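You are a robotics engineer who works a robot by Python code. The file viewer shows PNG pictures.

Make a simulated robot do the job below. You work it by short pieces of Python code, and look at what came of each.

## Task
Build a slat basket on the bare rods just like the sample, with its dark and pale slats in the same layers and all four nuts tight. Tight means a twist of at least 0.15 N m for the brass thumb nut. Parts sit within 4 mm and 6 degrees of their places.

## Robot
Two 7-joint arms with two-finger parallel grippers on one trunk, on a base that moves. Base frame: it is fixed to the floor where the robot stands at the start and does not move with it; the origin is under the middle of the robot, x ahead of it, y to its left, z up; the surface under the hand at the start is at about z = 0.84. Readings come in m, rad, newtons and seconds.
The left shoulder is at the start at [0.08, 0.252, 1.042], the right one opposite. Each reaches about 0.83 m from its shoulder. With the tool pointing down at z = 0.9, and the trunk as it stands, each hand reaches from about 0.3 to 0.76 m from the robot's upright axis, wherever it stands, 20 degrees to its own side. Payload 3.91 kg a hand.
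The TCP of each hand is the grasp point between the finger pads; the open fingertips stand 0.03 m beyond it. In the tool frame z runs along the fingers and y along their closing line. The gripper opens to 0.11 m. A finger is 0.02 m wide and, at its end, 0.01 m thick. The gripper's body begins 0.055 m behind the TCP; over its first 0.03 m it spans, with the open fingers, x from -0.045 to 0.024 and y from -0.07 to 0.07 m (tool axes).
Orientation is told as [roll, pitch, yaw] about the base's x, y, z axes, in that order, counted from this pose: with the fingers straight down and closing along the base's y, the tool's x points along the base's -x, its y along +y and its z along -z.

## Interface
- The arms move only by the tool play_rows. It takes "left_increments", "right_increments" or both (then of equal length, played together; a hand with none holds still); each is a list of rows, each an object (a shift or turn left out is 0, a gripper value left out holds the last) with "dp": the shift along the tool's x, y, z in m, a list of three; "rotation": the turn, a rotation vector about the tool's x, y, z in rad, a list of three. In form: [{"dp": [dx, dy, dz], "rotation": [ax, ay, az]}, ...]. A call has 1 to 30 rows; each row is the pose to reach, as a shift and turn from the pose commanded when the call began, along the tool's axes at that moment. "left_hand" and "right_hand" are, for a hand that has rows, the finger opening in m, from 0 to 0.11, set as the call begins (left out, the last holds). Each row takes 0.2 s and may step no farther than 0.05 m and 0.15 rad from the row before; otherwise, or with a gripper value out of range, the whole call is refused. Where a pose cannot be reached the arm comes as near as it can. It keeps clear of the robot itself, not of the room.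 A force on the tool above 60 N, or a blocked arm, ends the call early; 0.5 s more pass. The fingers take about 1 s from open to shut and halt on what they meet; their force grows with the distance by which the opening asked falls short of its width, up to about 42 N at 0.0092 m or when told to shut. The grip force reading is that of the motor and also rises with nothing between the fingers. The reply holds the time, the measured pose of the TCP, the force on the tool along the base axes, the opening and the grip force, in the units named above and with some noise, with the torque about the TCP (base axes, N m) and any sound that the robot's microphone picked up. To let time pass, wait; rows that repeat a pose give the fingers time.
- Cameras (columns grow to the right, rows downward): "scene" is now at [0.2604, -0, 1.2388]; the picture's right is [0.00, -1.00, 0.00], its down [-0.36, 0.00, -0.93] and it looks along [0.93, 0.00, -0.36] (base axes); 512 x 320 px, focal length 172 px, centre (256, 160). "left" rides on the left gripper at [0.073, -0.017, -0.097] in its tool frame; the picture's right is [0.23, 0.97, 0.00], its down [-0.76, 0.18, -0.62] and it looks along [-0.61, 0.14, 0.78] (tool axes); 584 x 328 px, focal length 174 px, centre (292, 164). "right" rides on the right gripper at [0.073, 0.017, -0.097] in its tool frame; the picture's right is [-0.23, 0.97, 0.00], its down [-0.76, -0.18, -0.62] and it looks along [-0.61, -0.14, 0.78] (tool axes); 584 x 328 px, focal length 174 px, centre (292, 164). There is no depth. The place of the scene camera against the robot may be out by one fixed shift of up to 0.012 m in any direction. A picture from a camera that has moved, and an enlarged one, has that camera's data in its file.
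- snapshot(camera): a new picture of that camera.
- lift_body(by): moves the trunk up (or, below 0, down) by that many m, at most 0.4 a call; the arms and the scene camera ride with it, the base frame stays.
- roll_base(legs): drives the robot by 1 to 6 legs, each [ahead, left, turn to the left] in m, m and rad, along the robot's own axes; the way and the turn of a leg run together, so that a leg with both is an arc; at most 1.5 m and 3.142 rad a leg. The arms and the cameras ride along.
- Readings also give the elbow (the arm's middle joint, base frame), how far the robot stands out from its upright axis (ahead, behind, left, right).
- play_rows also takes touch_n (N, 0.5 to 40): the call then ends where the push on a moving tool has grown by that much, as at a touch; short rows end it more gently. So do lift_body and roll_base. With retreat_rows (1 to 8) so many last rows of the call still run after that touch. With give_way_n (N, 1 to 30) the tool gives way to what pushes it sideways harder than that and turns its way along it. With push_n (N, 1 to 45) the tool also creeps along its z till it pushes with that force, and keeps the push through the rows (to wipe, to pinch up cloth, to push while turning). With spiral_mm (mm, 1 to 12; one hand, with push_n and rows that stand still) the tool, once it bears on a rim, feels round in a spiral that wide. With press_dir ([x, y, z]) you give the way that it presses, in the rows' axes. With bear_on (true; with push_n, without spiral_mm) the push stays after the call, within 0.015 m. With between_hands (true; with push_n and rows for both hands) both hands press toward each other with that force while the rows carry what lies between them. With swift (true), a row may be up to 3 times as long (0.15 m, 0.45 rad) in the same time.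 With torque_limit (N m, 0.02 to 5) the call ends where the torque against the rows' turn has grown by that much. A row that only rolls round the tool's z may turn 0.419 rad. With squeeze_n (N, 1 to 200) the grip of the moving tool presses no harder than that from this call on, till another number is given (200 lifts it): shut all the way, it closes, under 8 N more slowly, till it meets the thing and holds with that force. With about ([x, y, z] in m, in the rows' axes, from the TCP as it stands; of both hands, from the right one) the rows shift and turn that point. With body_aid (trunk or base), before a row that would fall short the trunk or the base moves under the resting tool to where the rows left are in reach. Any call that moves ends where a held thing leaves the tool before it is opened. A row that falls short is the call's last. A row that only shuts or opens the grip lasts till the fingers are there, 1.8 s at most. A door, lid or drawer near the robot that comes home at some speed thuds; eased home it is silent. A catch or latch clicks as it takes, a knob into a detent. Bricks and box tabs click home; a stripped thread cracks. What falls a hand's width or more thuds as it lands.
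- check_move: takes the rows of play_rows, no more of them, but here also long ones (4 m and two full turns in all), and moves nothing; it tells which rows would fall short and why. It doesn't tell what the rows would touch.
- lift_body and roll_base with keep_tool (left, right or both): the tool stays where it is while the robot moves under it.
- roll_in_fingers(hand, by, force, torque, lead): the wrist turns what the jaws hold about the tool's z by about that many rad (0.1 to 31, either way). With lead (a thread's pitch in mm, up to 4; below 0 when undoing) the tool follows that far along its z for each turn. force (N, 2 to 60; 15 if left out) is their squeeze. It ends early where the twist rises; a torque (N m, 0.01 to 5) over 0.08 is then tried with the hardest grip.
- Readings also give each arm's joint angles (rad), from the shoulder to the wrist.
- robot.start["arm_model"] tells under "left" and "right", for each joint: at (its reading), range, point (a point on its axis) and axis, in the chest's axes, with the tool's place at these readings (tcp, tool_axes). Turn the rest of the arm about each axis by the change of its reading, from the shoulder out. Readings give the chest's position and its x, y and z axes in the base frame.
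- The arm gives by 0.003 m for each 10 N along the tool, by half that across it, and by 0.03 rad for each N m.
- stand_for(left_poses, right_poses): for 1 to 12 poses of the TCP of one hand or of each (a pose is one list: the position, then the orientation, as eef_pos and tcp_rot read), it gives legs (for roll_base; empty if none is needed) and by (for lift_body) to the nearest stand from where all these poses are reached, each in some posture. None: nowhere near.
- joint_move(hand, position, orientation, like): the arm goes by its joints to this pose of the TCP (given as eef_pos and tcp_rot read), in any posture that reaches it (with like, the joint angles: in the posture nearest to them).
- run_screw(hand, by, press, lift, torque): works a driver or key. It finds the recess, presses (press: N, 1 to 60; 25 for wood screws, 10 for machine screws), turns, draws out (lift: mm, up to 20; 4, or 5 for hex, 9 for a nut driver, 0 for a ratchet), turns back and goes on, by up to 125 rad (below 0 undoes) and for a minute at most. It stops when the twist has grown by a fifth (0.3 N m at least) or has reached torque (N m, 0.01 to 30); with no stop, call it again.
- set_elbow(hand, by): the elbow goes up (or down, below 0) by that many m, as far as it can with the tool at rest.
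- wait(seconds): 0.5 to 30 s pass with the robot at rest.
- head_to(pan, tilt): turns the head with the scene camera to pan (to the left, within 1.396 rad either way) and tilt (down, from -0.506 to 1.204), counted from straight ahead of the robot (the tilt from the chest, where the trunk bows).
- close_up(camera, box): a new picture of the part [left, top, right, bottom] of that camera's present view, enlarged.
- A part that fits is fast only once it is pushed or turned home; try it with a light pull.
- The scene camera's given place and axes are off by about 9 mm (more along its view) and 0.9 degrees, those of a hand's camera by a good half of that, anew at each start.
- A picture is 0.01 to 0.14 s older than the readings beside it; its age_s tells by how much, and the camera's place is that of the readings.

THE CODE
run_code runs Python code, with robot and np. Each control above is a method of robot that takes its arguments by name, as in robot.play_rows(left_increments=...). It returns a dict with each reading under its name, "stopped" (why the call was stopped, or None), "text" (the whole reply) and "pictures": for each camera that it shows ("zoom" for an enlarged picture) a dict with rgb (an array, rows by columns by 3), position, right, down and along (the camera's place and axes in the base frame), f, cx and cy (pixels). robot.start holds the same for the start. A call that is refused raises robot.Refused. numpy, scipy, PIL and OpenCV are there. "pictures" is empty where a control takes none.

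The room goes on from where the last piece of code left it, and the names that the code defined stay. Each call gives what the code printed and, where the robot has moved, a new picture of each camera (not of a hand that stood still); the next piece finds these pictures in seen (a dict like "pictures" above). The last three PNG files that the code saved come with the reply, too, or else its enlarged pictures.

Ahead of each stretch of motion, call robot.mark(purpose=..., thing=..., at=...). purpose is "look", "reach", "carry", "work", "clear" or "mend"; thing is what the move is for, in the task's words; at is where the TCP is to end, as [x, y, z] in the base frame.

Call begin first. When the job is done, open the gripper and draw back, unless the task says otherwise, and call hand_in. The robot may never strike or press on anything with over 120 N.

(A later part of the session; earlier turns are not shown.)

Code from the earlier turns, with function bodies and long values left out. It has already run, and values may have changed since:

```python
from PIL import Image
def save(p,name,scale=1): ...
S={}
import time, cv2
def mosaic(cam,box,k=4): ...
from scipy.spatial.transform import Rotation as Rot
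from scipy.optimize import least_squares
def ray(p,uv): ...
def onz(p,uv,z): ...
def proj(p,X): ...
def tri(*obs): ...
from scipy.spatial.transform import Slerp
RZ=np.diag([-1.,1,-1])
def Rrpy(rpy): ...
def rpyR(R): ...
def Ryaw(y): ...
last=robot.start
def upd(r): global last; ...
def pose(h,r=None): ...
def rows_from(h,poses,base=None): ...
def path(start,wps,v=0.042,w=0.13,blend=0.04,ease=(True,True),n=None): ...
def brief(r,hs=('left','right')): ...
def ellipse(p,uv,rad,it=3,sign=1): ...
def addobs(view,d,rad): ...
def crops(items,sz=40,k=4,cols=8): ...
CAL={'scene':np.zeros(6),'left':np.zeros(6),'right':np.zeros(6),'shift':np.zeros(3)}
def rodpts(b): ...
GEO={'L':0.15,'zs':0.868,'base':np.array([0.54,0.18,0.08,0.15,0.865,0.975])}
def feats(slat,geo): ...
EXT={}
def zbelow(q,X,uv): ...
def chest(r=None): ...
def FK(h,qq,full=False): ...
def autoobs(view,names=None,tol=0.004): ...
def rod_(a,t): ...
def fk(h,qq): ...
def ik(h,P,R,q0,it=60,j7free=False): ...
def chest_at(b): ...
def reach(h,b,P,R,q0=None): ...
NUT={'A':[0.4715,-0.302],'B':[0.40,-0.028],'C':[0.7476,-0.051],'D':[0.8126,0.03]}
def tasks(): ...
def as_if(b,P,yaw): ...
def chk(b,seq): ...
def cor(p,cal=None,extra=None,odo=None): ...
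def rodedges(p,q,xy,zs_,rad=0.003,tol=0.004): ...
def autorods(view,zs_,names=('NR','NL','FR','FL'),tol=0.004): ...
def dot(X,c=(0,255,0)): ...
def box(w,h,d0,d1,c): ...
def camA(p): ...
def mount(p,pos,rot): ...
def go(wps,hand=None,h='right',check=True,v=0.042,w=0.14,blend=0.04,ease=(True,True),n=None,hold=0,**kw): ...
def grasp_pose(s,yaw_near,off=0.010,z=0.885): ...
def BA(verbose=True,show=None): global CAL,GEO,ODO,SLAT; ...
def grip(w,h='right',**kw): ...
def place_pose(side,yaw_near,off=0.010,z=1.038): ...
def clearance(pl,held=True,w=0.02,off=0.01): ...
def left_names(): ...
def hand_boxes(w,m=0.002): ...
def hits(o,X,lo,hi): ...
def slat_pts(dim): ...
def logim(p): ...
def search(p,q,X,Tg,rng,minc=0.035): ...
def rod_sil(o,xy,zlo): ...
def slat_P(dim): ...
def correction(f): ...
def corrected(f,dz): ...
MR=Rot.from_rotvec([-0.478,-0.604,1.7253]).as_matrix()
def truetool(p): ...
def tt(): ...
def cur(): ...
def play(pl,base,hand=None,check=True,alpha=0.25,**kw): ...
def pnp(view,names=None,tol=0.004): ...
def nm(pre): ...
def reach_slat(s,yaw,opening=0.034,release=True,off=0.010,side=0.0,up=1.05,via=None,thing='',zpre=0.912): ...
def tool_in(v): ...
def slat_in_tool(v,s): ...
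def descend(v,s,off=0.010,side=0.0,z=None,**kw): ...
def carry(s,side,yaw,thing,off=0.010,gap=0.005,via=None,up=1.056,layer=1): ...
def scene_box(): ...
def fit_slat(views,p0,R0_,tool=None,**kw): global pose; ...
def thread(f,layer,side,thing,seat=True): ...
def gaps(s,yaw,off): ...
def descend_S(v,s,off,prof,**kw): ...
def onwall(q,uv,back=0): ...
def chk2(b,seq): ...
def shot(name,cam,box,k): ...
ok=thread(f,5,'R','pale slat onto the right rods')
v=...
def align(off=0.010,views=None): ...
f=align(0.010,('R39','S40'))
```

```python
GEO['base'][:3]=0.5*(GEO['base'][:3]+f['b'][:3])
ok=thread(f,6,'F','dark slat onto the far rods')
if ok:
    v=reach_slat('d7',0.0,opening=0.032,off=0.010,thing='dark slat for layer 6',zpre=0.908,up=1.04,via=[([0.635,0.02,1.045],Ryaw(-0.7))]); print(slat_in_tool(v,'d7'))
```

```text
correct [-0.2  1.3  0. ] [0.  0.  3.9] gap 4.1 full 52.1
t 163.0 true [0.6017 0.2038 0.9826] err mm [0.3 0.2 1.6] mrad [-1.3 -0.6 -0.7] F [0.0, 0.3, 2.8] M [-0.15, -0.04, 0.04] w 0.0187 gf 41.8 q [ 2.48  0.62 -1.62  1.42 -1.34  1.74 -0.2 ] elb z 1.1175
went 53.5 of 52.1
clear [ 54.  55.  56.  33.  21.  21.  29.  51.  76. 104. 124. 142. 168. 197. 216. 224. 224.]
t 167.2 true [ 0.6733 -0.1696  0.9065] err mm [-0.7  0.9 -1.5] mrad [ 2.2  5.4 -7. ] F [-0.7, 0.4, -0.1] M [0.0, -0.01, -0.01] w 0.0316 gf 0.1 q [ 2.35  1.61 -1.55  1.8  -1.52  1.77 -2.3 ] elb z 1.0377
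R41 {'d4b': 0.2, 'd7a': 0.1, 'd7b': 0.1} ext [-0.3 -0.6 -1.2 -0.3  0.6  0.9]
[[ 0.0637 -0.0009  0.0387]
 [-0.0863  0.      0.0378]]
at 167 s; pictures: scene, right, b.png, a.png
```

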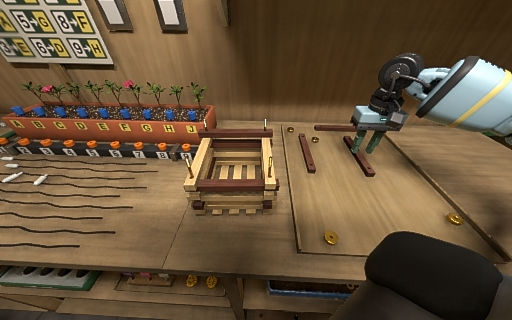

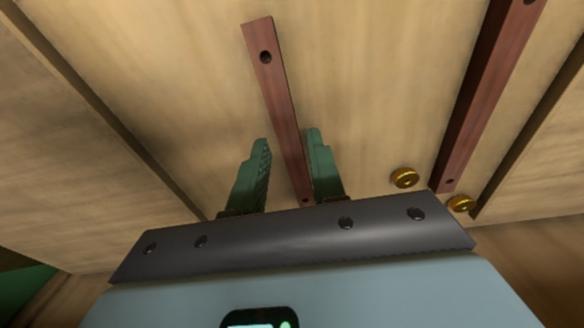

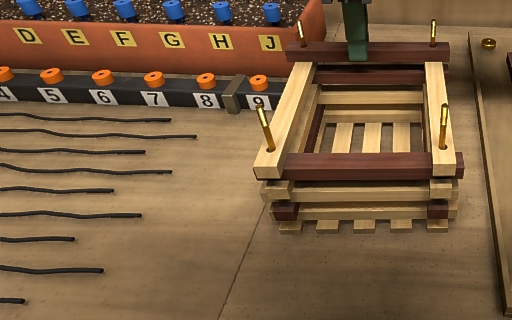

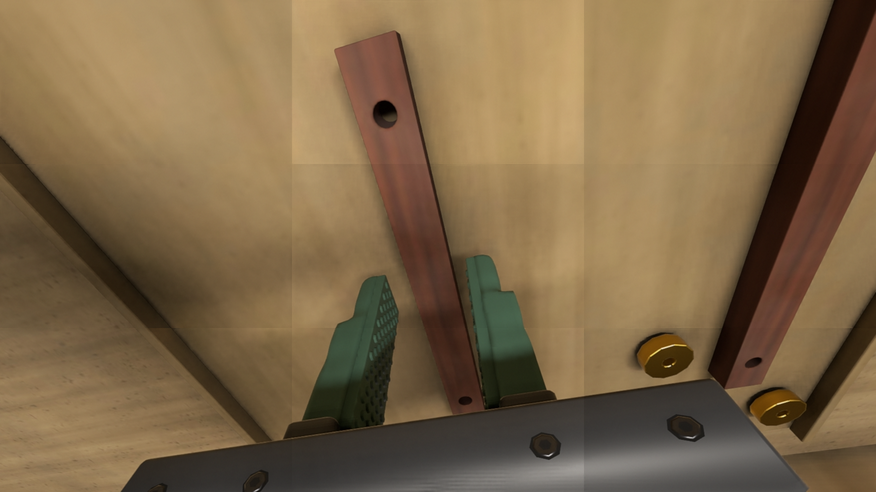

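```python
r=descend(v,'d7')
f=carry('d7','N',-1.44,'dark slat, layer 6 near',layer=6,via=[([0.58,-0.06,1.055],Ryaw(-0.7))],up=1.055)
```

```text
to go [  1.1  -0.4 -20.8]
t 168.3 true [ 0.6759 -0.171   0.8861] err mm [ 1.5 -1.   0.4] mrad [-5.1  4.4  1.9] F [1.0, 0.5, 1.0] M [-0.02, 0.0, 0.01] w 0.0316 gf 0.1 q [ 2.31  1.61 -1.57  1.8  -1.54  1.72 -2.31] elb z 1.0332
clear [224. 224. 216. 204. 186. 172. 162. 131.  96.  56.  27.  27.  28.  26.  23.  13.   4.]
t 172.6 true [0.4494 0.1861 1.0328] err mm [-3.9  1.3 -2.5] mrad [1.9 2.1 3.5] F [0.1, -0.2, -0.4] M [0.0, -0.04, -0.01] w 0.0188 gf 42.2 q [ 2.71  0.61 -1.68  1.83 -1.08  1.66  0.22] elb z 1.1801
R42 {'d4a': 0.3, 'd8a': 0.2} ext [ 0.6 -0.4  0.  -0.2 -0.2 -0.5]
S43 {'d4a': 0.0, 'd4b': 0.1, 'd8b': 0.1} ext [ 0.1  0.  -0.1  0.   0.1  0.3]
hole in tool [65.8 -0.  17.5]
triangulated, change [-0.2 -0.1 -1.1] miss [0.1 0.1]
R42 slat n63 med 0.32; FR n4 0.75; holes n2 0.09 ext [ 1.1  0.2  0.2 -0.5  0.3 -1.7]
S43 slat n153 med 0.16; NR n14 0.61 NL n12 0.19 FR n18 0.53; holes n3 0.10 ext [-0.1 -0.3  0.1  0.4 -0.   0.7]
hole - tip mm [-3.41  2.3   1.56 -3.49  2.3   2.11] sd [0.24 0.13 0.36 0.16 0.12 0.3 ] base moved [ 0.21 -0.16  1.07]
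slat in tool [-8.82  0.14 18.66] rot [ 0.0053 -0.0055 -0.0025] world rpy [ 0.0037 -0.0036 -1.4424] dim
at 173 s; pictures: scene, right, fit.png
```

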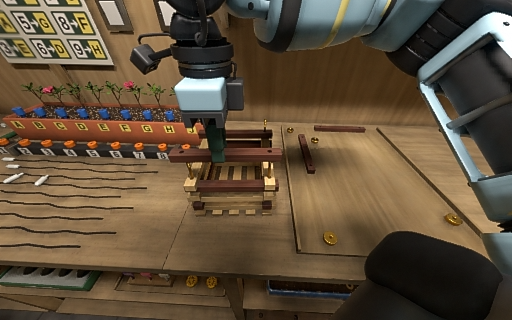

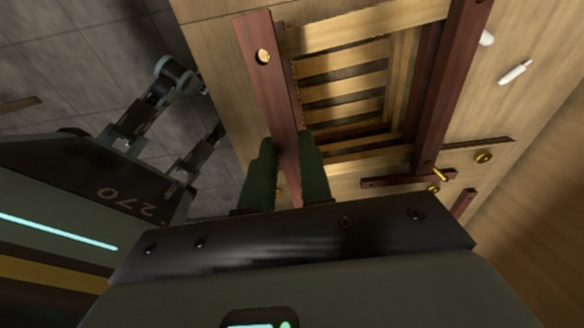

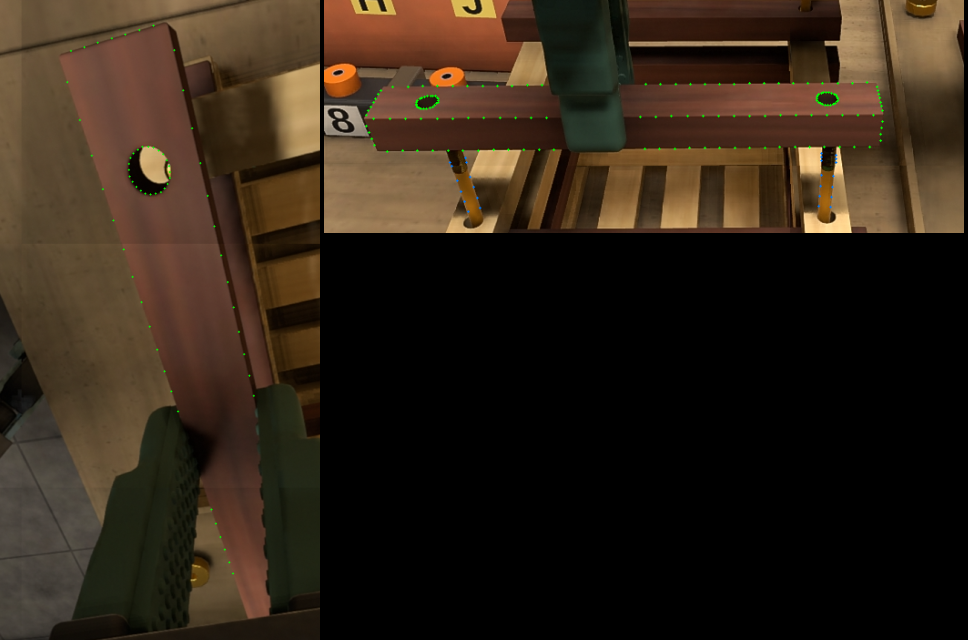

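```python
GEO['base'][:3]=0.5*(GEO['base'][:3]+f['b'][:3])
ok=thread(f,6,'N','dark slat onto the near rods')
if ok:
    b=cur(); gp,gR=grasp_pose('d8',-1.5,0.010); gp=gp-0.021*gR[:,1]; print(gp)
    wps=[(np.r_[b[0][:2],1.058],b[1]),([0.58,0.03,1.05],Ryaw(-1.47)),(np.r_[gp[:2]-[0.015,-0.01],0.965],gR),(np.r_[gp[:2],0.91],gR)]
    pl=path(b,wps,w=0.14,v=0.045); c=clearance([b]+pl,held=False,w=0.07); print(c); assert c.min()>8
    robot.mark(purpose='reach',thing='far dark slat for layer 7',at=gp.round(3).tolist())
    r=play([b]+pl,b,hand=0.07)
    v=nm('R'); shot(v,'right',[73,0,511,246],4); pnp(v); print(slat_in_tool(v,'d8'))
    Image.fromarray(S[v]['rgb']).resize((876,492),Image.LANCZOS).save('a.png')
```

```text
correct [ 3.5 -2.3  0. ] [0.  0.  0.5] gap 1.8 full 49.8
t 175.7 true [0.455  0.1835 0.9823] err mm [ 2.2 -0.3  2.3] mrad [0.4 3.7 2.5] F [-3.1, -1.0, 2.1] M [0.07, 0.08, 0.02] w 0.0188 gf 42.5 q [ 2.63  0.65 -1.71  1.91 -1.17  1.58  0.24] elb z 1.1585
went 50.5 of 49.8
[ 0.8221 -0.149   0.885 ]
[ 54.  56.  57.  30.  27.  30.  54.  84. 113. 130. 143. 168. 200. 234. 251. 256.]
t 180.2 true [ 0.8212 -0.1525  0.91  ] err mm [-0.8 -3.5 -0. ] mrad [ 4.8 -3.7 -2.7] F [-1.1, 0.5, 0.4] M [0.02, -0.04, -0.01] w 0.0698 gf 0.1 q [ 2.49  1.18 -1.85  0.99 -1.48  1.65 -1.13] elb z 1.0711
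R44 {'d8b': 0.0} ext [-0.5  0.1 -0.1  0.1  0.2 -0.2]
[[ 0.0682  0.0223  0.0433]
 [-0.0818  0.0227  0.0426]]
at 180 s; pictures: scene, right, b.png, a.png
```

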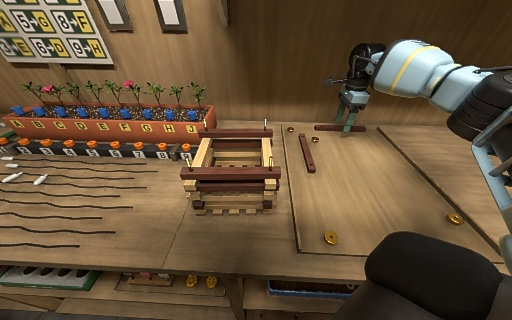

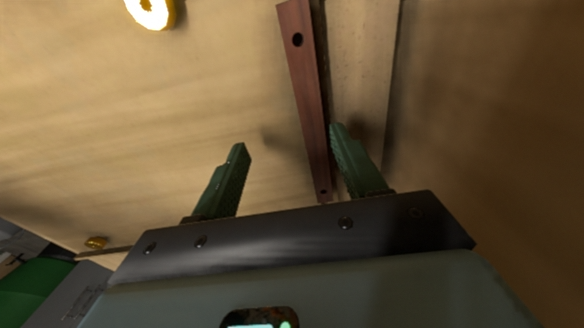

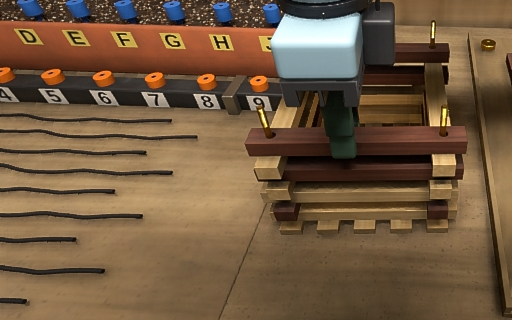

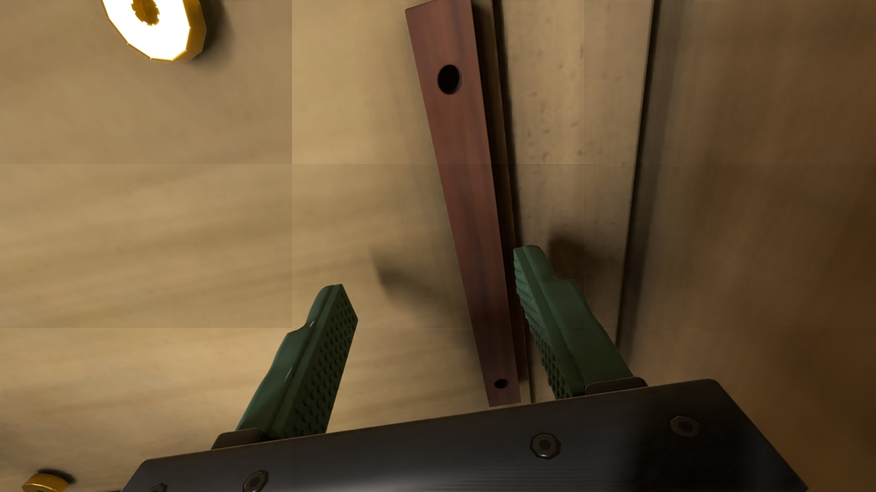

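```python
r=descend(v,'d8',side=-0.021,z=0.884,touch_n=4)
if not r['stopped']:
    f=carry('d8','L',0.13,'dark slat, layer 7 left',layer=7,gap=0.007,via=[([0.68,0.0,1.04],Ryaw(-0.85)),([0.60,0.10,1.056],Ryaw(-0.45))])
```

```text
to go [  1.4   3.4 -25.9]
t 181.7 true [ 0.8209 -0.1485  0.8849] err mm [-1.7  0.6  0.8] mrad [ 3.  -1.6 -2.8] F [-0.3, -0.1, 0.5] M [0.01, -0.02, -0.02] w 0.0698 gf 0.1 q [ 2.44  1.18 -1.85  1.   -1.47  1.6  -1.12] elb z 1.0607
clear [257. 257. 250. 213. 167. 123.  82.  46.  32.  32.  25.  25.  26.  30.  24.  15.   6.]
t 186.4 true [0.5141 0.2589 1.0358] err mm [ 4.5  1.4 -1.4] mrad [ 0.9  0.4 -3.8] F [-0.4, 0.2, -0.5] M [0.02, -0.03, 0.0] w 0.0189 gf 42.0 q [ 2.57  0.43 -1.59  1.41 -1.23  1.77 -1.55] elb z 1.1549
R45 {'d4a': 0.1} ext [ 0.3  0.3 -0.1  0.3 -0.2  0.4]
S46 {'d4a': 0.1, 'd4b': 0.1} ext [ 0.1  0.1  0.   0.  -0.   0.2]
hole in tool [65.  -0.  17.5]
triangulated, change [-0.2  0.2  1.3] miss [0. 0.]
R45 slat n61 med 0.27; NR n18 0.63 FR n12 0.42; holes n1 0.01 ext [0.2 0.6 0.2 0.3 0.  0.3]
S46 slat n105 med 0.14; NR n18 0.56 NL n12 0.40 FR n18 0.46; holes n2 0.06 ext [-0.   0.  -0.1 -0.  -0.2  0.3]
hole - tip mm [4.29 2.86 7.01 4.44 1.61 6.58] sd [0.2  0.18 0.36 0.21 0.12 0.33] base moved [ 0.44 -0.06  0.87]
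slat in tool [-9.99  0.04 16.66] rot [ 0.0237  0.0027 -0.0041] world rpy [0.0249 0.0028 0.1209] dim
at 186 s; pictures: scene, right, fit.png
```

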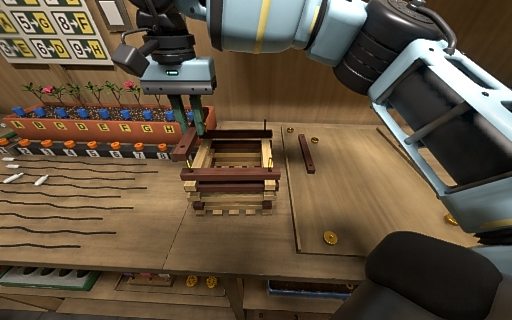

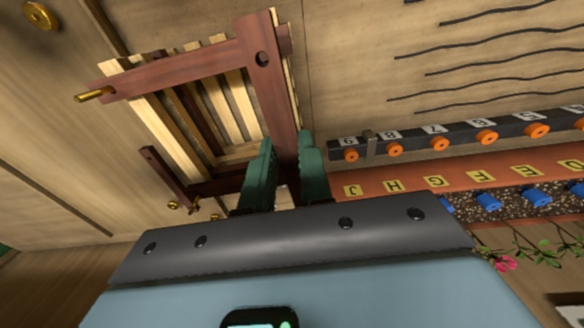

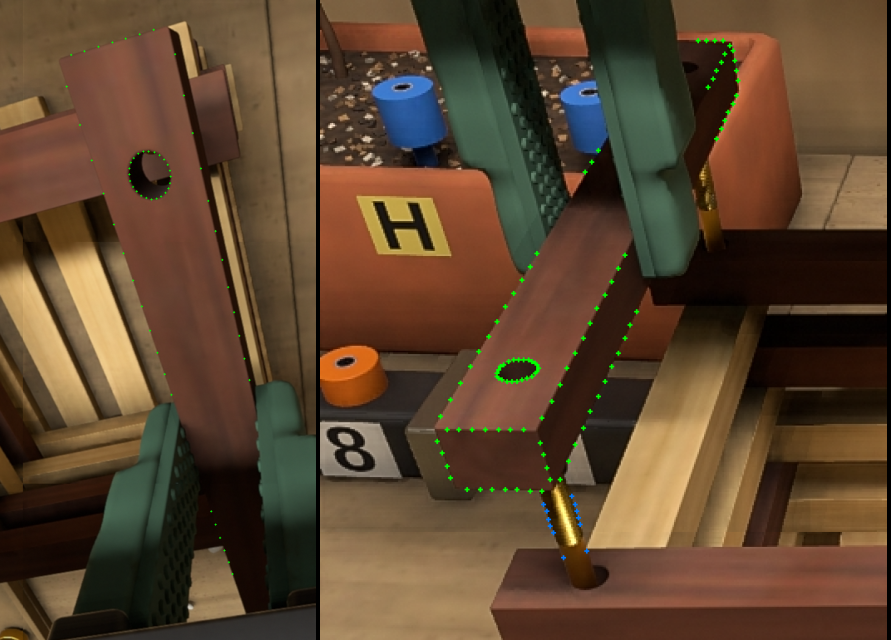

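```python
GEO['base'][:3]=0.5*(GEO['base'][:3]+f['b'][:3])
ok=thread(f,7,'L','dark slat onto the left rods')
if ok:
    v=reach_slat('d4',0.06,opening=0.032,off=0.010,thing='last dark slat for layer 7',zpre=0.908,up=1.045,via=[([0.635,0.03,1.05],Ryaw(0.08))]); print(slat_in_tool(v,'d4'))
```

```text
correct [-4.4 -2.2  0. ] [0.  0.  8.5] gap 6.8 full 38.8
t 188.9 true [0.5089 0.2581 0.9963] err mm [-0.9  1.5  2.3] mrad [ 0.6 -1.8 -1.2] F [0.8, 0.3, 3.5] M [-0.04, -0.05, 0.03] w 0.0189 gf 42.0 q [ 2.52  0.46 -1.63  1.5  -1.26  1.69 -1.52] elb z 1.1413
went 39.5 of 38.8
clear [54. 54. 57. 64. 39. 28. 25. 30. 58. 70. 67. 68. 68.]
t 192.4 true [ 0.6678 -0.0132  0.9047] err mm [-2.3 -0.9 -3.3] mrad [-1.3  0.8  1.1] F [-0.7, 0.0, -0.2] M [0.01, -0.02, 0.01] w 0.0317 gf 0.0 q [ 2.42  1.24 -1.69  1.75 -1.47  1.68 -1.99] elb z 1.0599
R47 {'d4a': 0.1, 'd4b': 0.1} ext [-1.3  0.6  1.4  0.2 -0.2 -0.1]
[[ 0.0614  0.0002  0.0393]
 [-0.0885  0.0001  0.0392]]
at 192 s; pictures: scene, right, b.png, a.png
```

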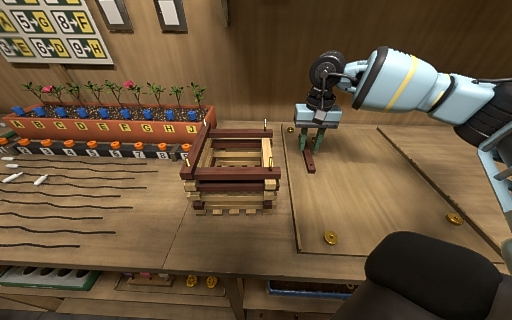

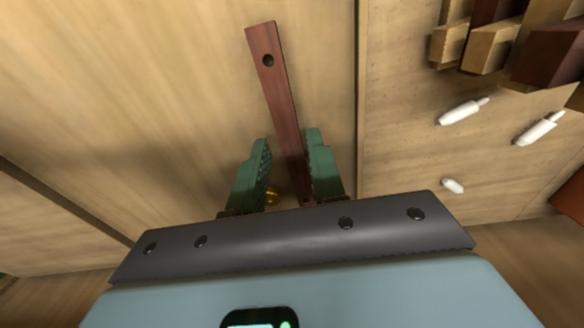

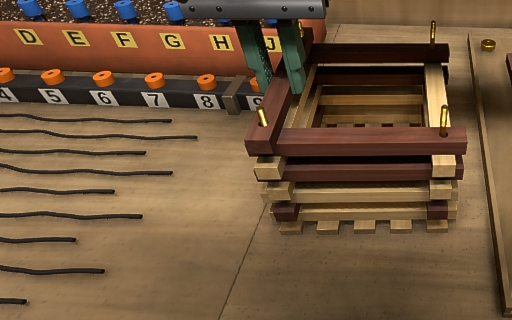

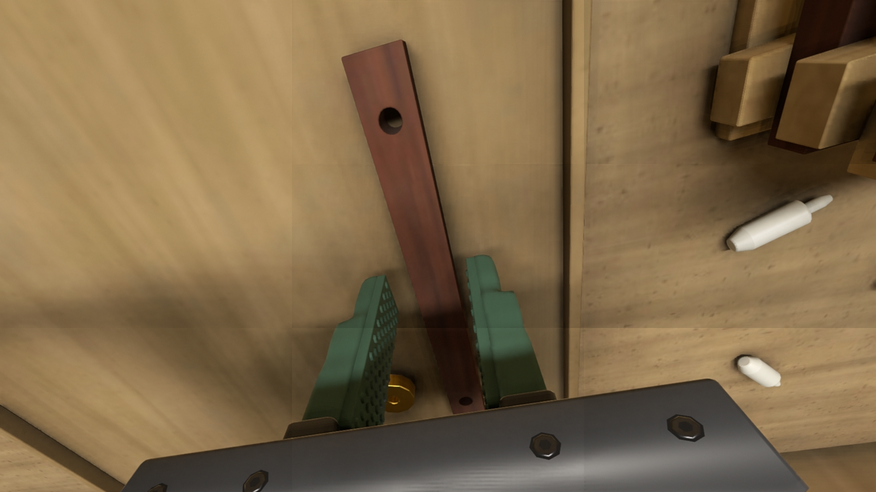

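```python
r=descend(v,'d4')
f=carry('d4','R',0.13,'dark slat, layer 7 right',layer=7,gap=0.007,via=[([0.625,0.015,1.056],Ryaw(0.08))])
```

```text
to go [  3.5   0.3 -21.7]
t 193.5 true [ 0.6726 -0.0125  0.8839] err mm [1.3 0.5 0.8] mrad [-2.6  1.9  1.5] F [-0.4, 0.4, -0.9] M [0.02, -0.02, 0.01] w 0.0317 gf 0.0 q [ 2.41  1.23 -1.74  1.74 -1.48  1.61 -2.  ] elb z 1.0568
clear [69. 69. 67. 70. 81. 59. 41. 24. 15.  6.]
t 196.3 true [0.529  0.1091 1.0359] err mm [ 0.   0.4 -1.4] mrad [ 1.9 -2.5  0.8] F [-0.2, -1.2, -0.7] M [0.03, 0.01, 0.0] w 0.0185 gf 41.9 q [ 2.63  0.87 -1.58  1.85 -1.18  1.82 -1.54] elb z 1.1369
hole in tool [67.9 -0.1 17.5]
triangulated, change [-0.1  0.5 -0.1] miss [0.5 0.5]
R48 slat n63 med 0.14; FL n2 0.73 ext [ 0.   0.8 -0.1  0.2 -0.1  0. ]
S49 slat n103 med 0.12; NR n2 0.28 NL n10 0.30 FL n10 0.42 ext [-0.1 -0.3  0.1 -0.2  0.1 -0.1]
hole - tip mm [-2.74  1.41  5.53 -2.78  1.68  6.14] sd [0.43 0.23 0.54 0.41 0.25 0.59] base moved [ 0.13 -0.46 -0.31]
slat in tool [-7.35  0.7  17.76] rot [ 0.0174 -0.0013  0.0008] world rpy [ 0.0189 -0.004   0.1304] dim
at 196 s; pictures: scene, right, fit.png
```

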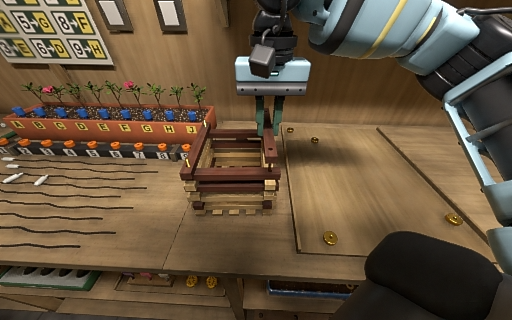

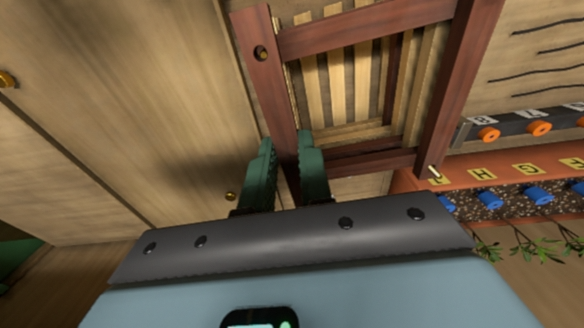

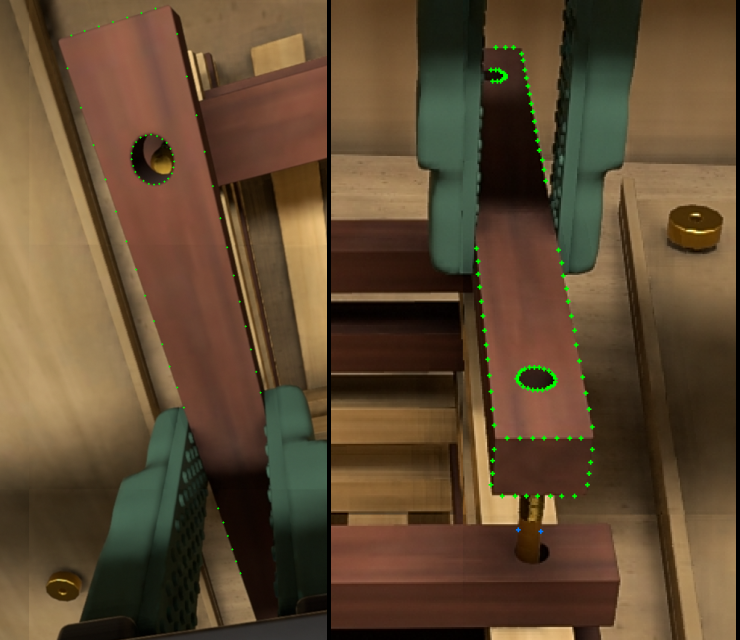

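```python
q=f['qs'][0]; RP=rodpts(f['b']); t=np.arange(24)*np.pi/12; C=np.c_[np.cos(t),np.sin(t),0*t]
Image.fromarray(crops([(S['R48'],proj(q,RP['NRt']),list(proj(q,RP['NRt']+0.0021*C))),(S['R48'],proj(q,RP['FLt']),list(proj(q,RP['FLt']+0.0021*C[::4])))],80,6,2)).save('a.png')
```

```text
at 196 s; pictures: a.png
```

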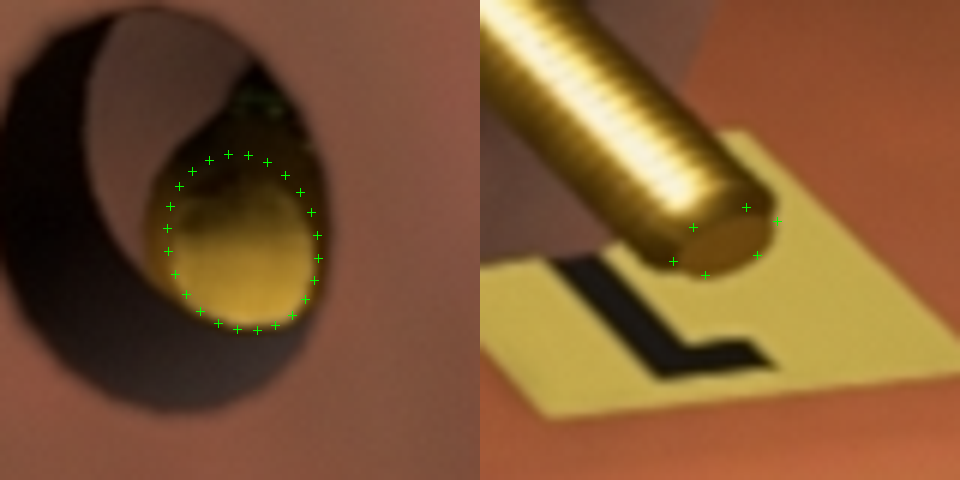

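```python
GEO['base'][:3]=0.5*(GEO['base'][:3]+f['b'][:3])
ok=thread(f,7,'R','dark slat onto the right rods')
cq=lambda v:cor(S[v],extra=EXT[v])
# nut hole centres picked in Sc5 (crop x4) and R40 (crop x2)
def fromcrop(v,k,px,sz,kk): 
    uv=proj(cq(v),np.r_[NUT[k],0.865]); return np.array([int(uv[0])-sz//2+px[0]/kk,int(uv[1])-sz//2+px[1]/kk])
for k,a,b in(('B',(199,219),(192,195)),('C',(196,199),(218,195)),('D',(191,214),(178,171))):
    print(k,tri((cq('Sc5'),fromcrop('Sc5',k,a,100,4)),(cq('R40'),fromcrop('R40',k,b,200,2))))
items=[]
for v,k in(('R38','C'),('R41','C'),('R41','D'),('R29','B'),('R35','C'),('R4','B')):
    items.append((S[v],proj(cq(v),np.r_[NUT[k],0.862]),[]))
Image.fromarray(crops(items,200,2,3)).save('a.png')
z=robot.close_up(camera='scene',box=[270,105,355,158])['pictures']['zoom']; save(z,'c.png',2)
```

```text
correct [ 2.8 -1.5  0. ] [ 0.   0.  -1.9] gap 5.8 full 37.8
t 198.9 true [0.531  0.1069 0.9974] err mm [-0.8 -0.6  2.3] mrad [ 1.6 -1.8  3. ] F [0.4, 0.1, 0.2] M [-0.06, 0.06, 0.04] w 0.0185 gf 41.6 q [ 2.6   0.91 -1.62  1.92 -1.23  1.75 -1.54] elb z 1.1214
went 38.5 of 37.8
B (array([ 0.3986, -0.0277,  0.8641]), array([0., 0.]))
C (array([ 0.7498, -0.0504,  0.864 ]), array([0.0001, 0.0001]))
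D (array([0.81  , 0.0321, 0.8638]), array([0.0001, 0.0001]))
at 199 s; pictures: scene, right, b.png, a.png, c.png
```

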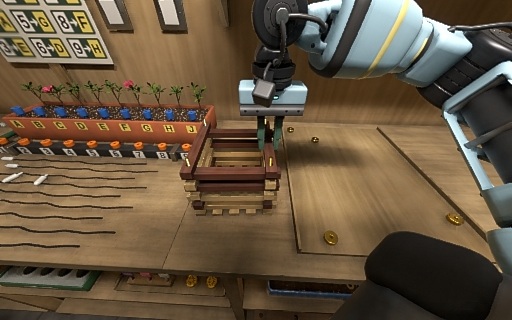

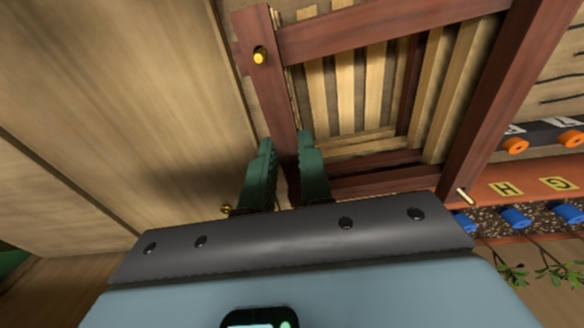

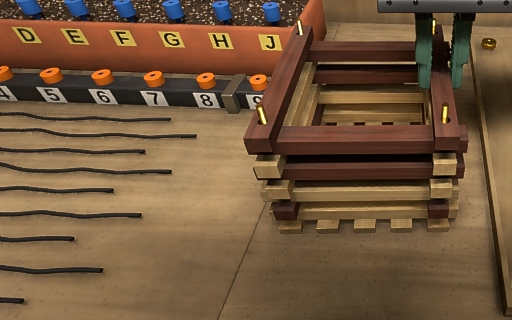

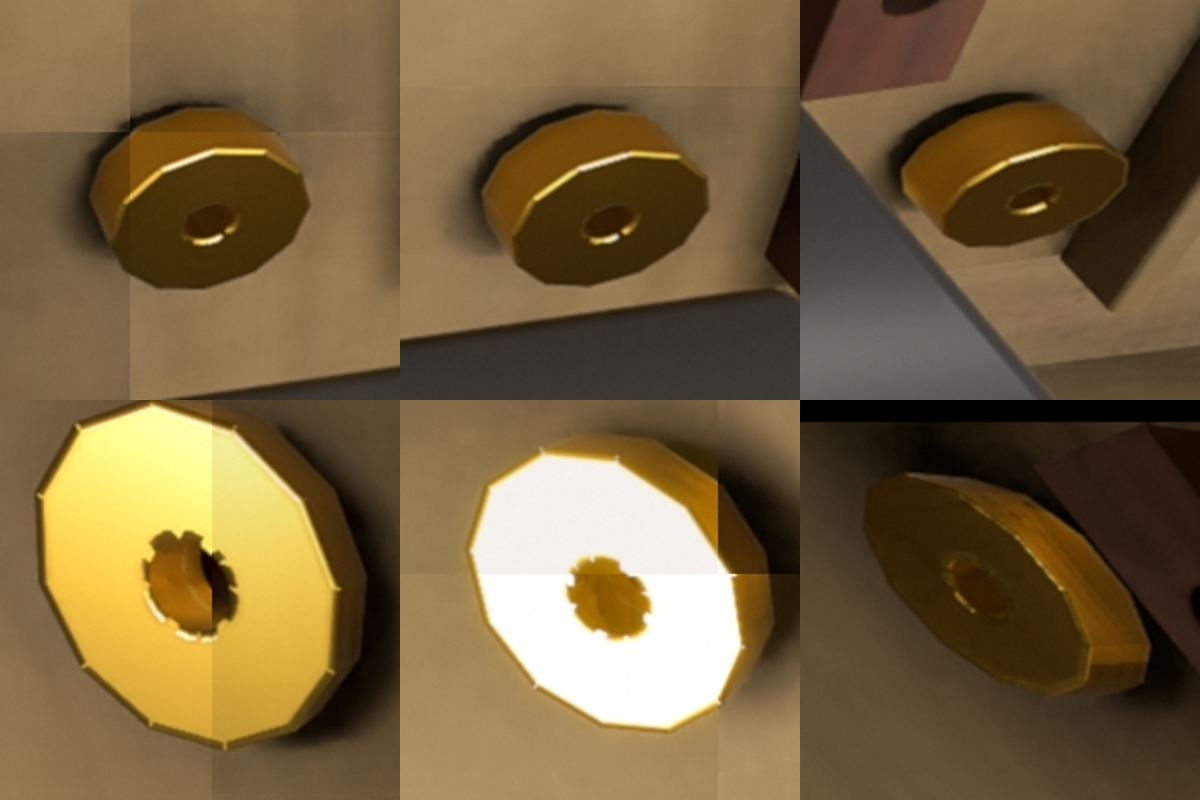

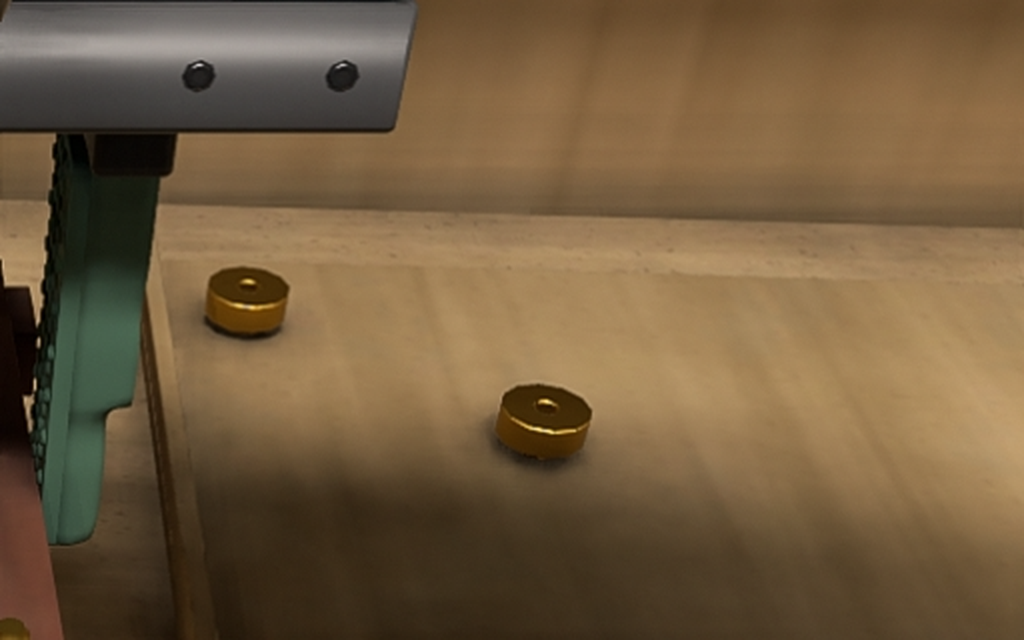

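```python
Aa=[];Bb=[];told=[]
for v,p in S.items():
    if p.get('cam')=='right' and 'tool' in p and v in EXT:
        tp_,tR_=p['tool']; R=truetool(p)[1]; told.append(R.T@(p['position']-tp_))
        Aa.append(np.c_[R[:2,:2],np.eye(2)]); Bb.append((cq(v)['position']-tp_)[:2])
A_=np.vstack(Aa);B_=np.concatenate(Bb); x,rs,*_=np.linalg.lstsq(A_,B_,rcond=None); sd=np.sqrt(rs/len(B_)*np.diag(np.linalg.inv(A_.T@A_)))
print(len(Aa),'mount xy, bias',x*1000,sd*1000,'told mean',np.mean(told,0)*1000,np.std(told,0)*1000,'cal in tool',MR@CAL['right'][:3]*1000)
def nut_pts(r,ph,h):
    P=[];Tg=[];N1=[];N2=[]
    for k in range(12):
        a=ph+k*np.pi/6; n=np.array([np.cos(a),np.sin(a),0]); t=np.array([-n[1],n[0],0])
        for z,nz in((0,1),(-h,-1)):
            for s in(-0.16,0,0.16): P.append(n*r+t*r*s+[0,0,z]);Tg.append(t);N1.append(n);N2.append([0,0,nz])
    return [np.array(x,float) for x in(P,Tg,N1,N2)]
NR_,NH=0.0135,0.0098
def fit_nut(qs,c0,R0_=np.eye(3),ph0=None,free=False,occ=None,rngs=(0.002,0.001,0.0006,0.0004),zsd=0.001,tsd=1e-5,name='fit.png'):
    """qs: list of (picture, camera). Returns top centre, axes, phase of a flat's normal"""
    best=None
    for ph in ([ph0] if ph0 is not None else [0,np.pi/18,np.pi/9]):
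        x=np.r_[0,0,0,ph,NR_,NH,0,0]
        for rng in rngs:
            R=R0_@Rot.from_rotvec([x[6],x[7],0]).as_matrix(); P,Tg,N1,N2=nut_pts(x[4],x[3],x[5]); X=c0+x[:3]+P@R.T; ob=[]
            for p,q in qs:
                dv=q['position']-X; dv/=np.linalg.norm(dv,axis=1)[:,None]; c1=((N1@R.T)*dv).sum(1); c2=((N2@R.T)*dv).sum(1)
                m,n,ok=search(p,q,X,Tg@R.T,rng); ok&=(np.maximum(c1,c2)>0.1)
                if occ: ok&=~occ(q['position'],X)
                ob.append((m,n,ok,np.where(np.minimum(c1,c2)>0,2.0,1.0)))
            def res(x):
                R=R0_@Rot.from_rotvec([x[6],x[7],0]).as_matrix(); X=c0+x[:3]+nut_pts(x[4],x[3],x[5])[0]@R.T; o=[]
                for (p,q),(m,n,ok,wt) in zip(qs,ob):
                    pm=q['f']/((X[ok]-q['position'])@q['along']); o.append(((proj(q,X[ok])-m[ok])*n[ok]).sum(1)/np.hypot(0.4,0.00012*pm)/wt[ok])
                return np.r_[np.concatenate(o),x[:2]/0.005,x[2]/zsd,(x[4:6]-[NR_,NH])/(0.002 if free else 1e-5),x[6:8]/tsd]
            so=least_squares(res,x,loss='cauchy',f_scale=1.2,x_scale=[1e-3]*3+[.05,1e-3,1e-3,.01,.01],max_nfev=30); x=so.x
        sc=(np.abs(so.fun)<1.2).sum()
        if best is None or sc>best[0]: best=(sc,x,ob,len(so.fun))
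    sc,x,ob,n=best; R=R0_@Rot.from_rotvec([x[6],x[7],0]).as_matrix(); X=c0+x[:3]+nut_pts(x[4],x[3],x[5])[0]@R.T; ims=[]
    for (p,q),(m,nn,ok,wt) in zip(qs,ob):
        c=c0+x[:3]-[0,0,0.005]; sz=int(0.05*q['f']/((c-q['position'])@q['along'])); uv=proj(q,c); x0,y0=int(uv[0])-sz//2,int(uv[1])-sz//2
        im=np.array(Image.fromarray(p['rgb']).crop((x0,y0,x0+sz,y0+sz)).resize((360,360),Image.BICUBIC))
        for u in proj(q,X[ok]): cv2.circle(im,tuple(((u-[x0,y0])*360/sz).astype(int)),1,(0,255,0),-1)
        ims.append(im)
    Image.fromarray(np.hstack(ims)).save(name)
    print('nut',np.round(c0+x[:3],4),'phase %.3f r %.2f h %.2f tilt'%(x[3]%(np.pi/6),x[4]*1000,x[5]*1000),np.round(x[6:8],3),'inliers',sc,'of',n)
    return c0+x[:3],R,x[3]%(np.pi/6),x
NUTS={}
for k,c,vs,nmf in(('C',[0.7498,-0.0504,0.864],['R38','R41','R40','R35'],'a.png'),('B',[0.3986,-0.0277,0.864],['R29','R40','Sc3','Sc5'],'b.png'),('D',[0.81,0.0321,0.864],['R40','R41','Sc5'],'c.png')):
    NUTS[k]=fit_nut([(S[v],cq(v)) for v in vs],np.array(c),free=True,name=nmf)
```

```text
29 mount xy, bias [74.0926 19.2784 -1.1493  1.0779] [0.2018 0.2018 0.2018 0.2018] told mean [ 73.9983  17.5975 -97.2367] [0.8799 1.1769 0.9798] cal in tool [ 1.3265  1.8619 -1.0871]
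nut [ 0.7497 -0.0506  0.8639] phase 0.276 r 12.43 h 9.04 tilt [ 0. -0.] inliers 182 of 212
nut [ 0.3986 -0.0277  0.864 ] phase 0.150 r 12.52 h 9.21 tilt [ 0. -0.] inliers 203 of 210
nut [0.8098 0.032  0.8636] phase 0.372 r 12.50 h 8.68 tilt [ 0. -0.] inliers 138 of 159
at 199 s; pictures: a.png, b.png, c.png
```

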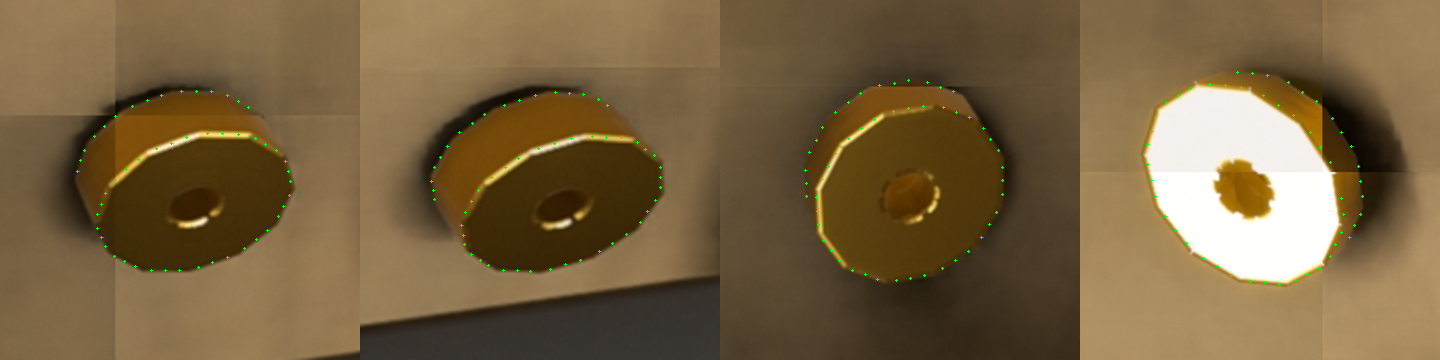

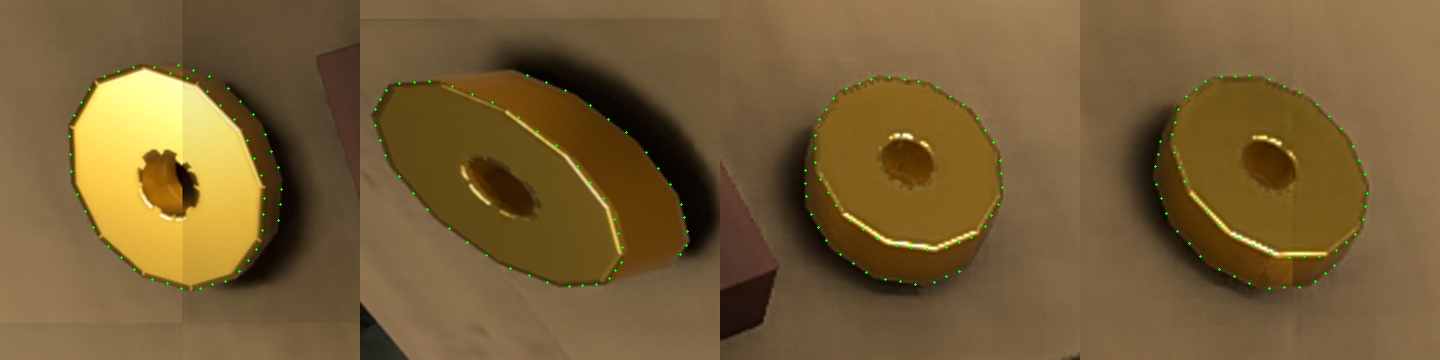

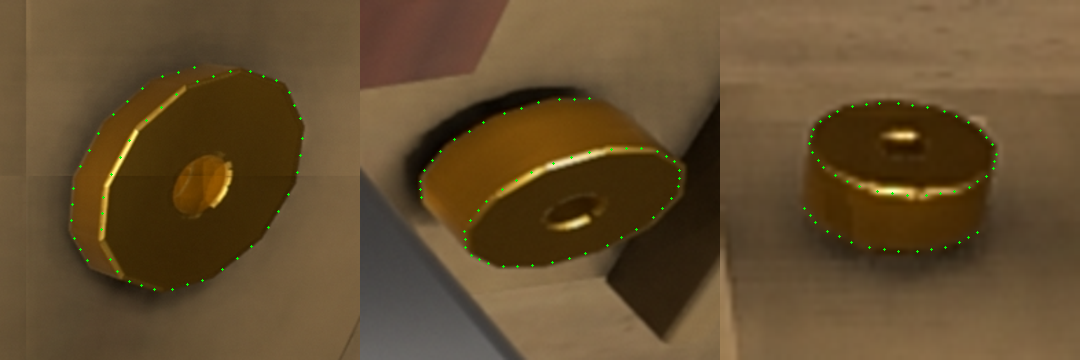

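```python
NR_,NH=0.0125,0.0092
MP=np.array([0.0746,0.0192,-0.098])
def nut_yaw(k,near): ph=NUTS[k][2]; return ph+np.pi/6*np.round((near-ph)/(np.pi/6))
def best_pose():
    """mean of the camera's and the TCP's readings, less their known bias"""
    p,R=tt(); t=pose('right')[0]+[-0.0011,0.0011,0.0]; return (p+t)/2,R
def reach_nut(k,yaw,via,lift=1.055,zpre=0.905,release=True):
    b=cur(); c=NUTS[k][0]; gR=Ryaw(nut_yaw(k,yaw))
    wps=[(np.r_[b[0][:2],lift],b[1] if release else via[0][1])]+via+[(np.r_[c[:2],0.955],gR),(np.r_[c[:2],zpre],gR)]
    pl=path(b,wps,w=0.14,v=0.045); cl=clearance([b]+pl,held=False,w=0.038); print(cl)
    robot.mark(purpose='reach',thing='brass thumb nut',at=[round(c[0],3),round(c[1],3),0.884])
    return play(([b] if release else [])+pl,b,hand=0.038)
def occ_hand(p,R,w):
    HB=hand_boxes(w,0.001)
    def f(o,X):
        m=np.zeros(len(X),bool)
        for lo,hi in HB: m|=hits((o-p)@R,(X-p)@R,lo,hi)
        return m
    return f
def see_nut(k):
    v=nm('R'); shot(v,'right',[243,109,340,218],6); EXT[v]=np.zeros(6); p,R=tool_in(v); c=NUTS[k][0]
    best=None
    c2,_,ph,_=fit_nut([(S[v],cq(v))],c,ph0=NUTS[k][2],occ=occ_hand(p,R,last['right_gripper_width']),zsd=0.001,rngs=(0.003,0.002,0.001,0.0006,0.0004))
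    print('nut in tool',np.round(R.T@(c2-p)*1000,1),'seen - known',np.round((c2-c)*1000,1),'readings',p,pose('right')[0])
    return c2-p
r=reach_nut('D',-1.2,[([0.66,0.075,1.04],Ryaw(-0.5))])
dn=see_nut('D')
```

```text
[ 56.  56.  56.  33.  20.  18.  27.  55.  82. 107. 112. 127. 136. 147. 147.]
t 202.7 true [0.8122 0.0313 0.9047] err mm [ 2.4 -0.7 -0.3] mrad [-6.7  2.7 -1.2] F [0.2, 0.5, -0.4] M [-0.01, 0.01, -0.02] w 0.0376 gf 0.1 q [ 2.36  0.8  -1.77  0.85 -1.44  1.62 -1.21] elb z 1.0752
nut [0.8098 0.0326 0.8644] phase 0.362 r 12.50 h 9.20 tilt [-0.  0.] inliers 50 of 55
nut in tool [ 2.3 -1.5 40.3] seen - known [0.  0.7 0.8] readings [0.8122 0.0313 0.9047] [0.8122 0.0298 0.9041]
at 203 s; pictures: scene, right, fit.png
```

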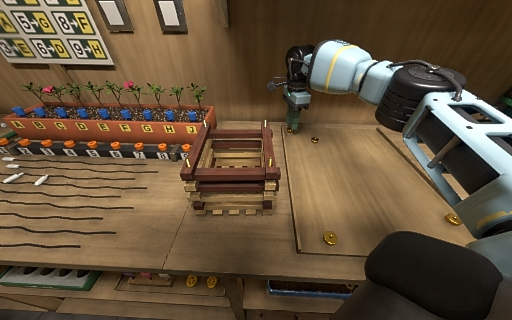

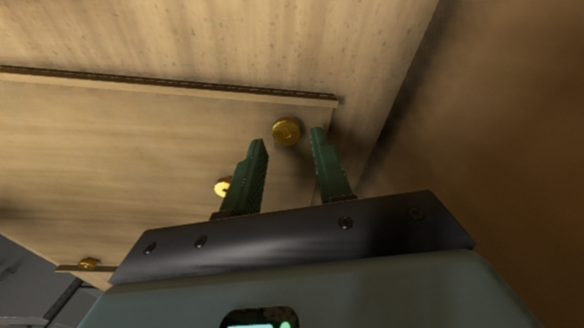

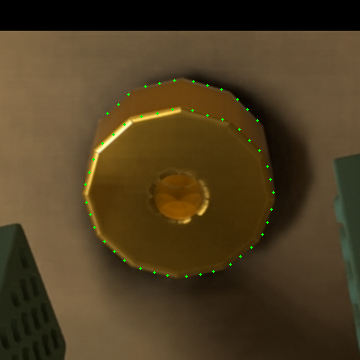

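```python
def down_nut(k,dn,ztop=0.0195):
    b=cur(); d=dn+[0,0,ztop]; gR=Ryaw(nut_yaw(k,rpyR(b[1])[2]))
    pl=[(b[0]+d*[f,f,g],Slerp([0,1],Rot.from_matrix([b[1],gR]))(f).as_matrix()) for f,g in((0.7,0.2),(1,0.55),(1,0.85),(1,1))]
    r=play(pl,b,touch_n=5,alpha=0.4); return see_nut(k)
dn=down_nut('D',dn)
```

```text
t 204.0 true [0.8085 0.0338 0.8849] err mm [-1.4  1.2  1. ] mrad [ 4.1  3.2 -1.4] F [0.3, 0.1, 1.2] M [0.0, 0.0, -0.01] w 0.0376 gf 0.0 q [ 2.33  0.82 -1.77  0.89 -1.43  1.58 -1.19] elb z 1.067
nut [0.809  0.0335 0.8648] phase 0.377 r 12.50 h 9.20 tilt [ 0. -0.] inliers 48 of 55
nut in tool [-0.6  0.4 20.1] seen - known [-0.9  1.5  1.2] readings [0.8085 0.0338 0.8849] [0.8088 0.0315 0.8833]
at 204 s; pictures: scene, right, fit.png
```

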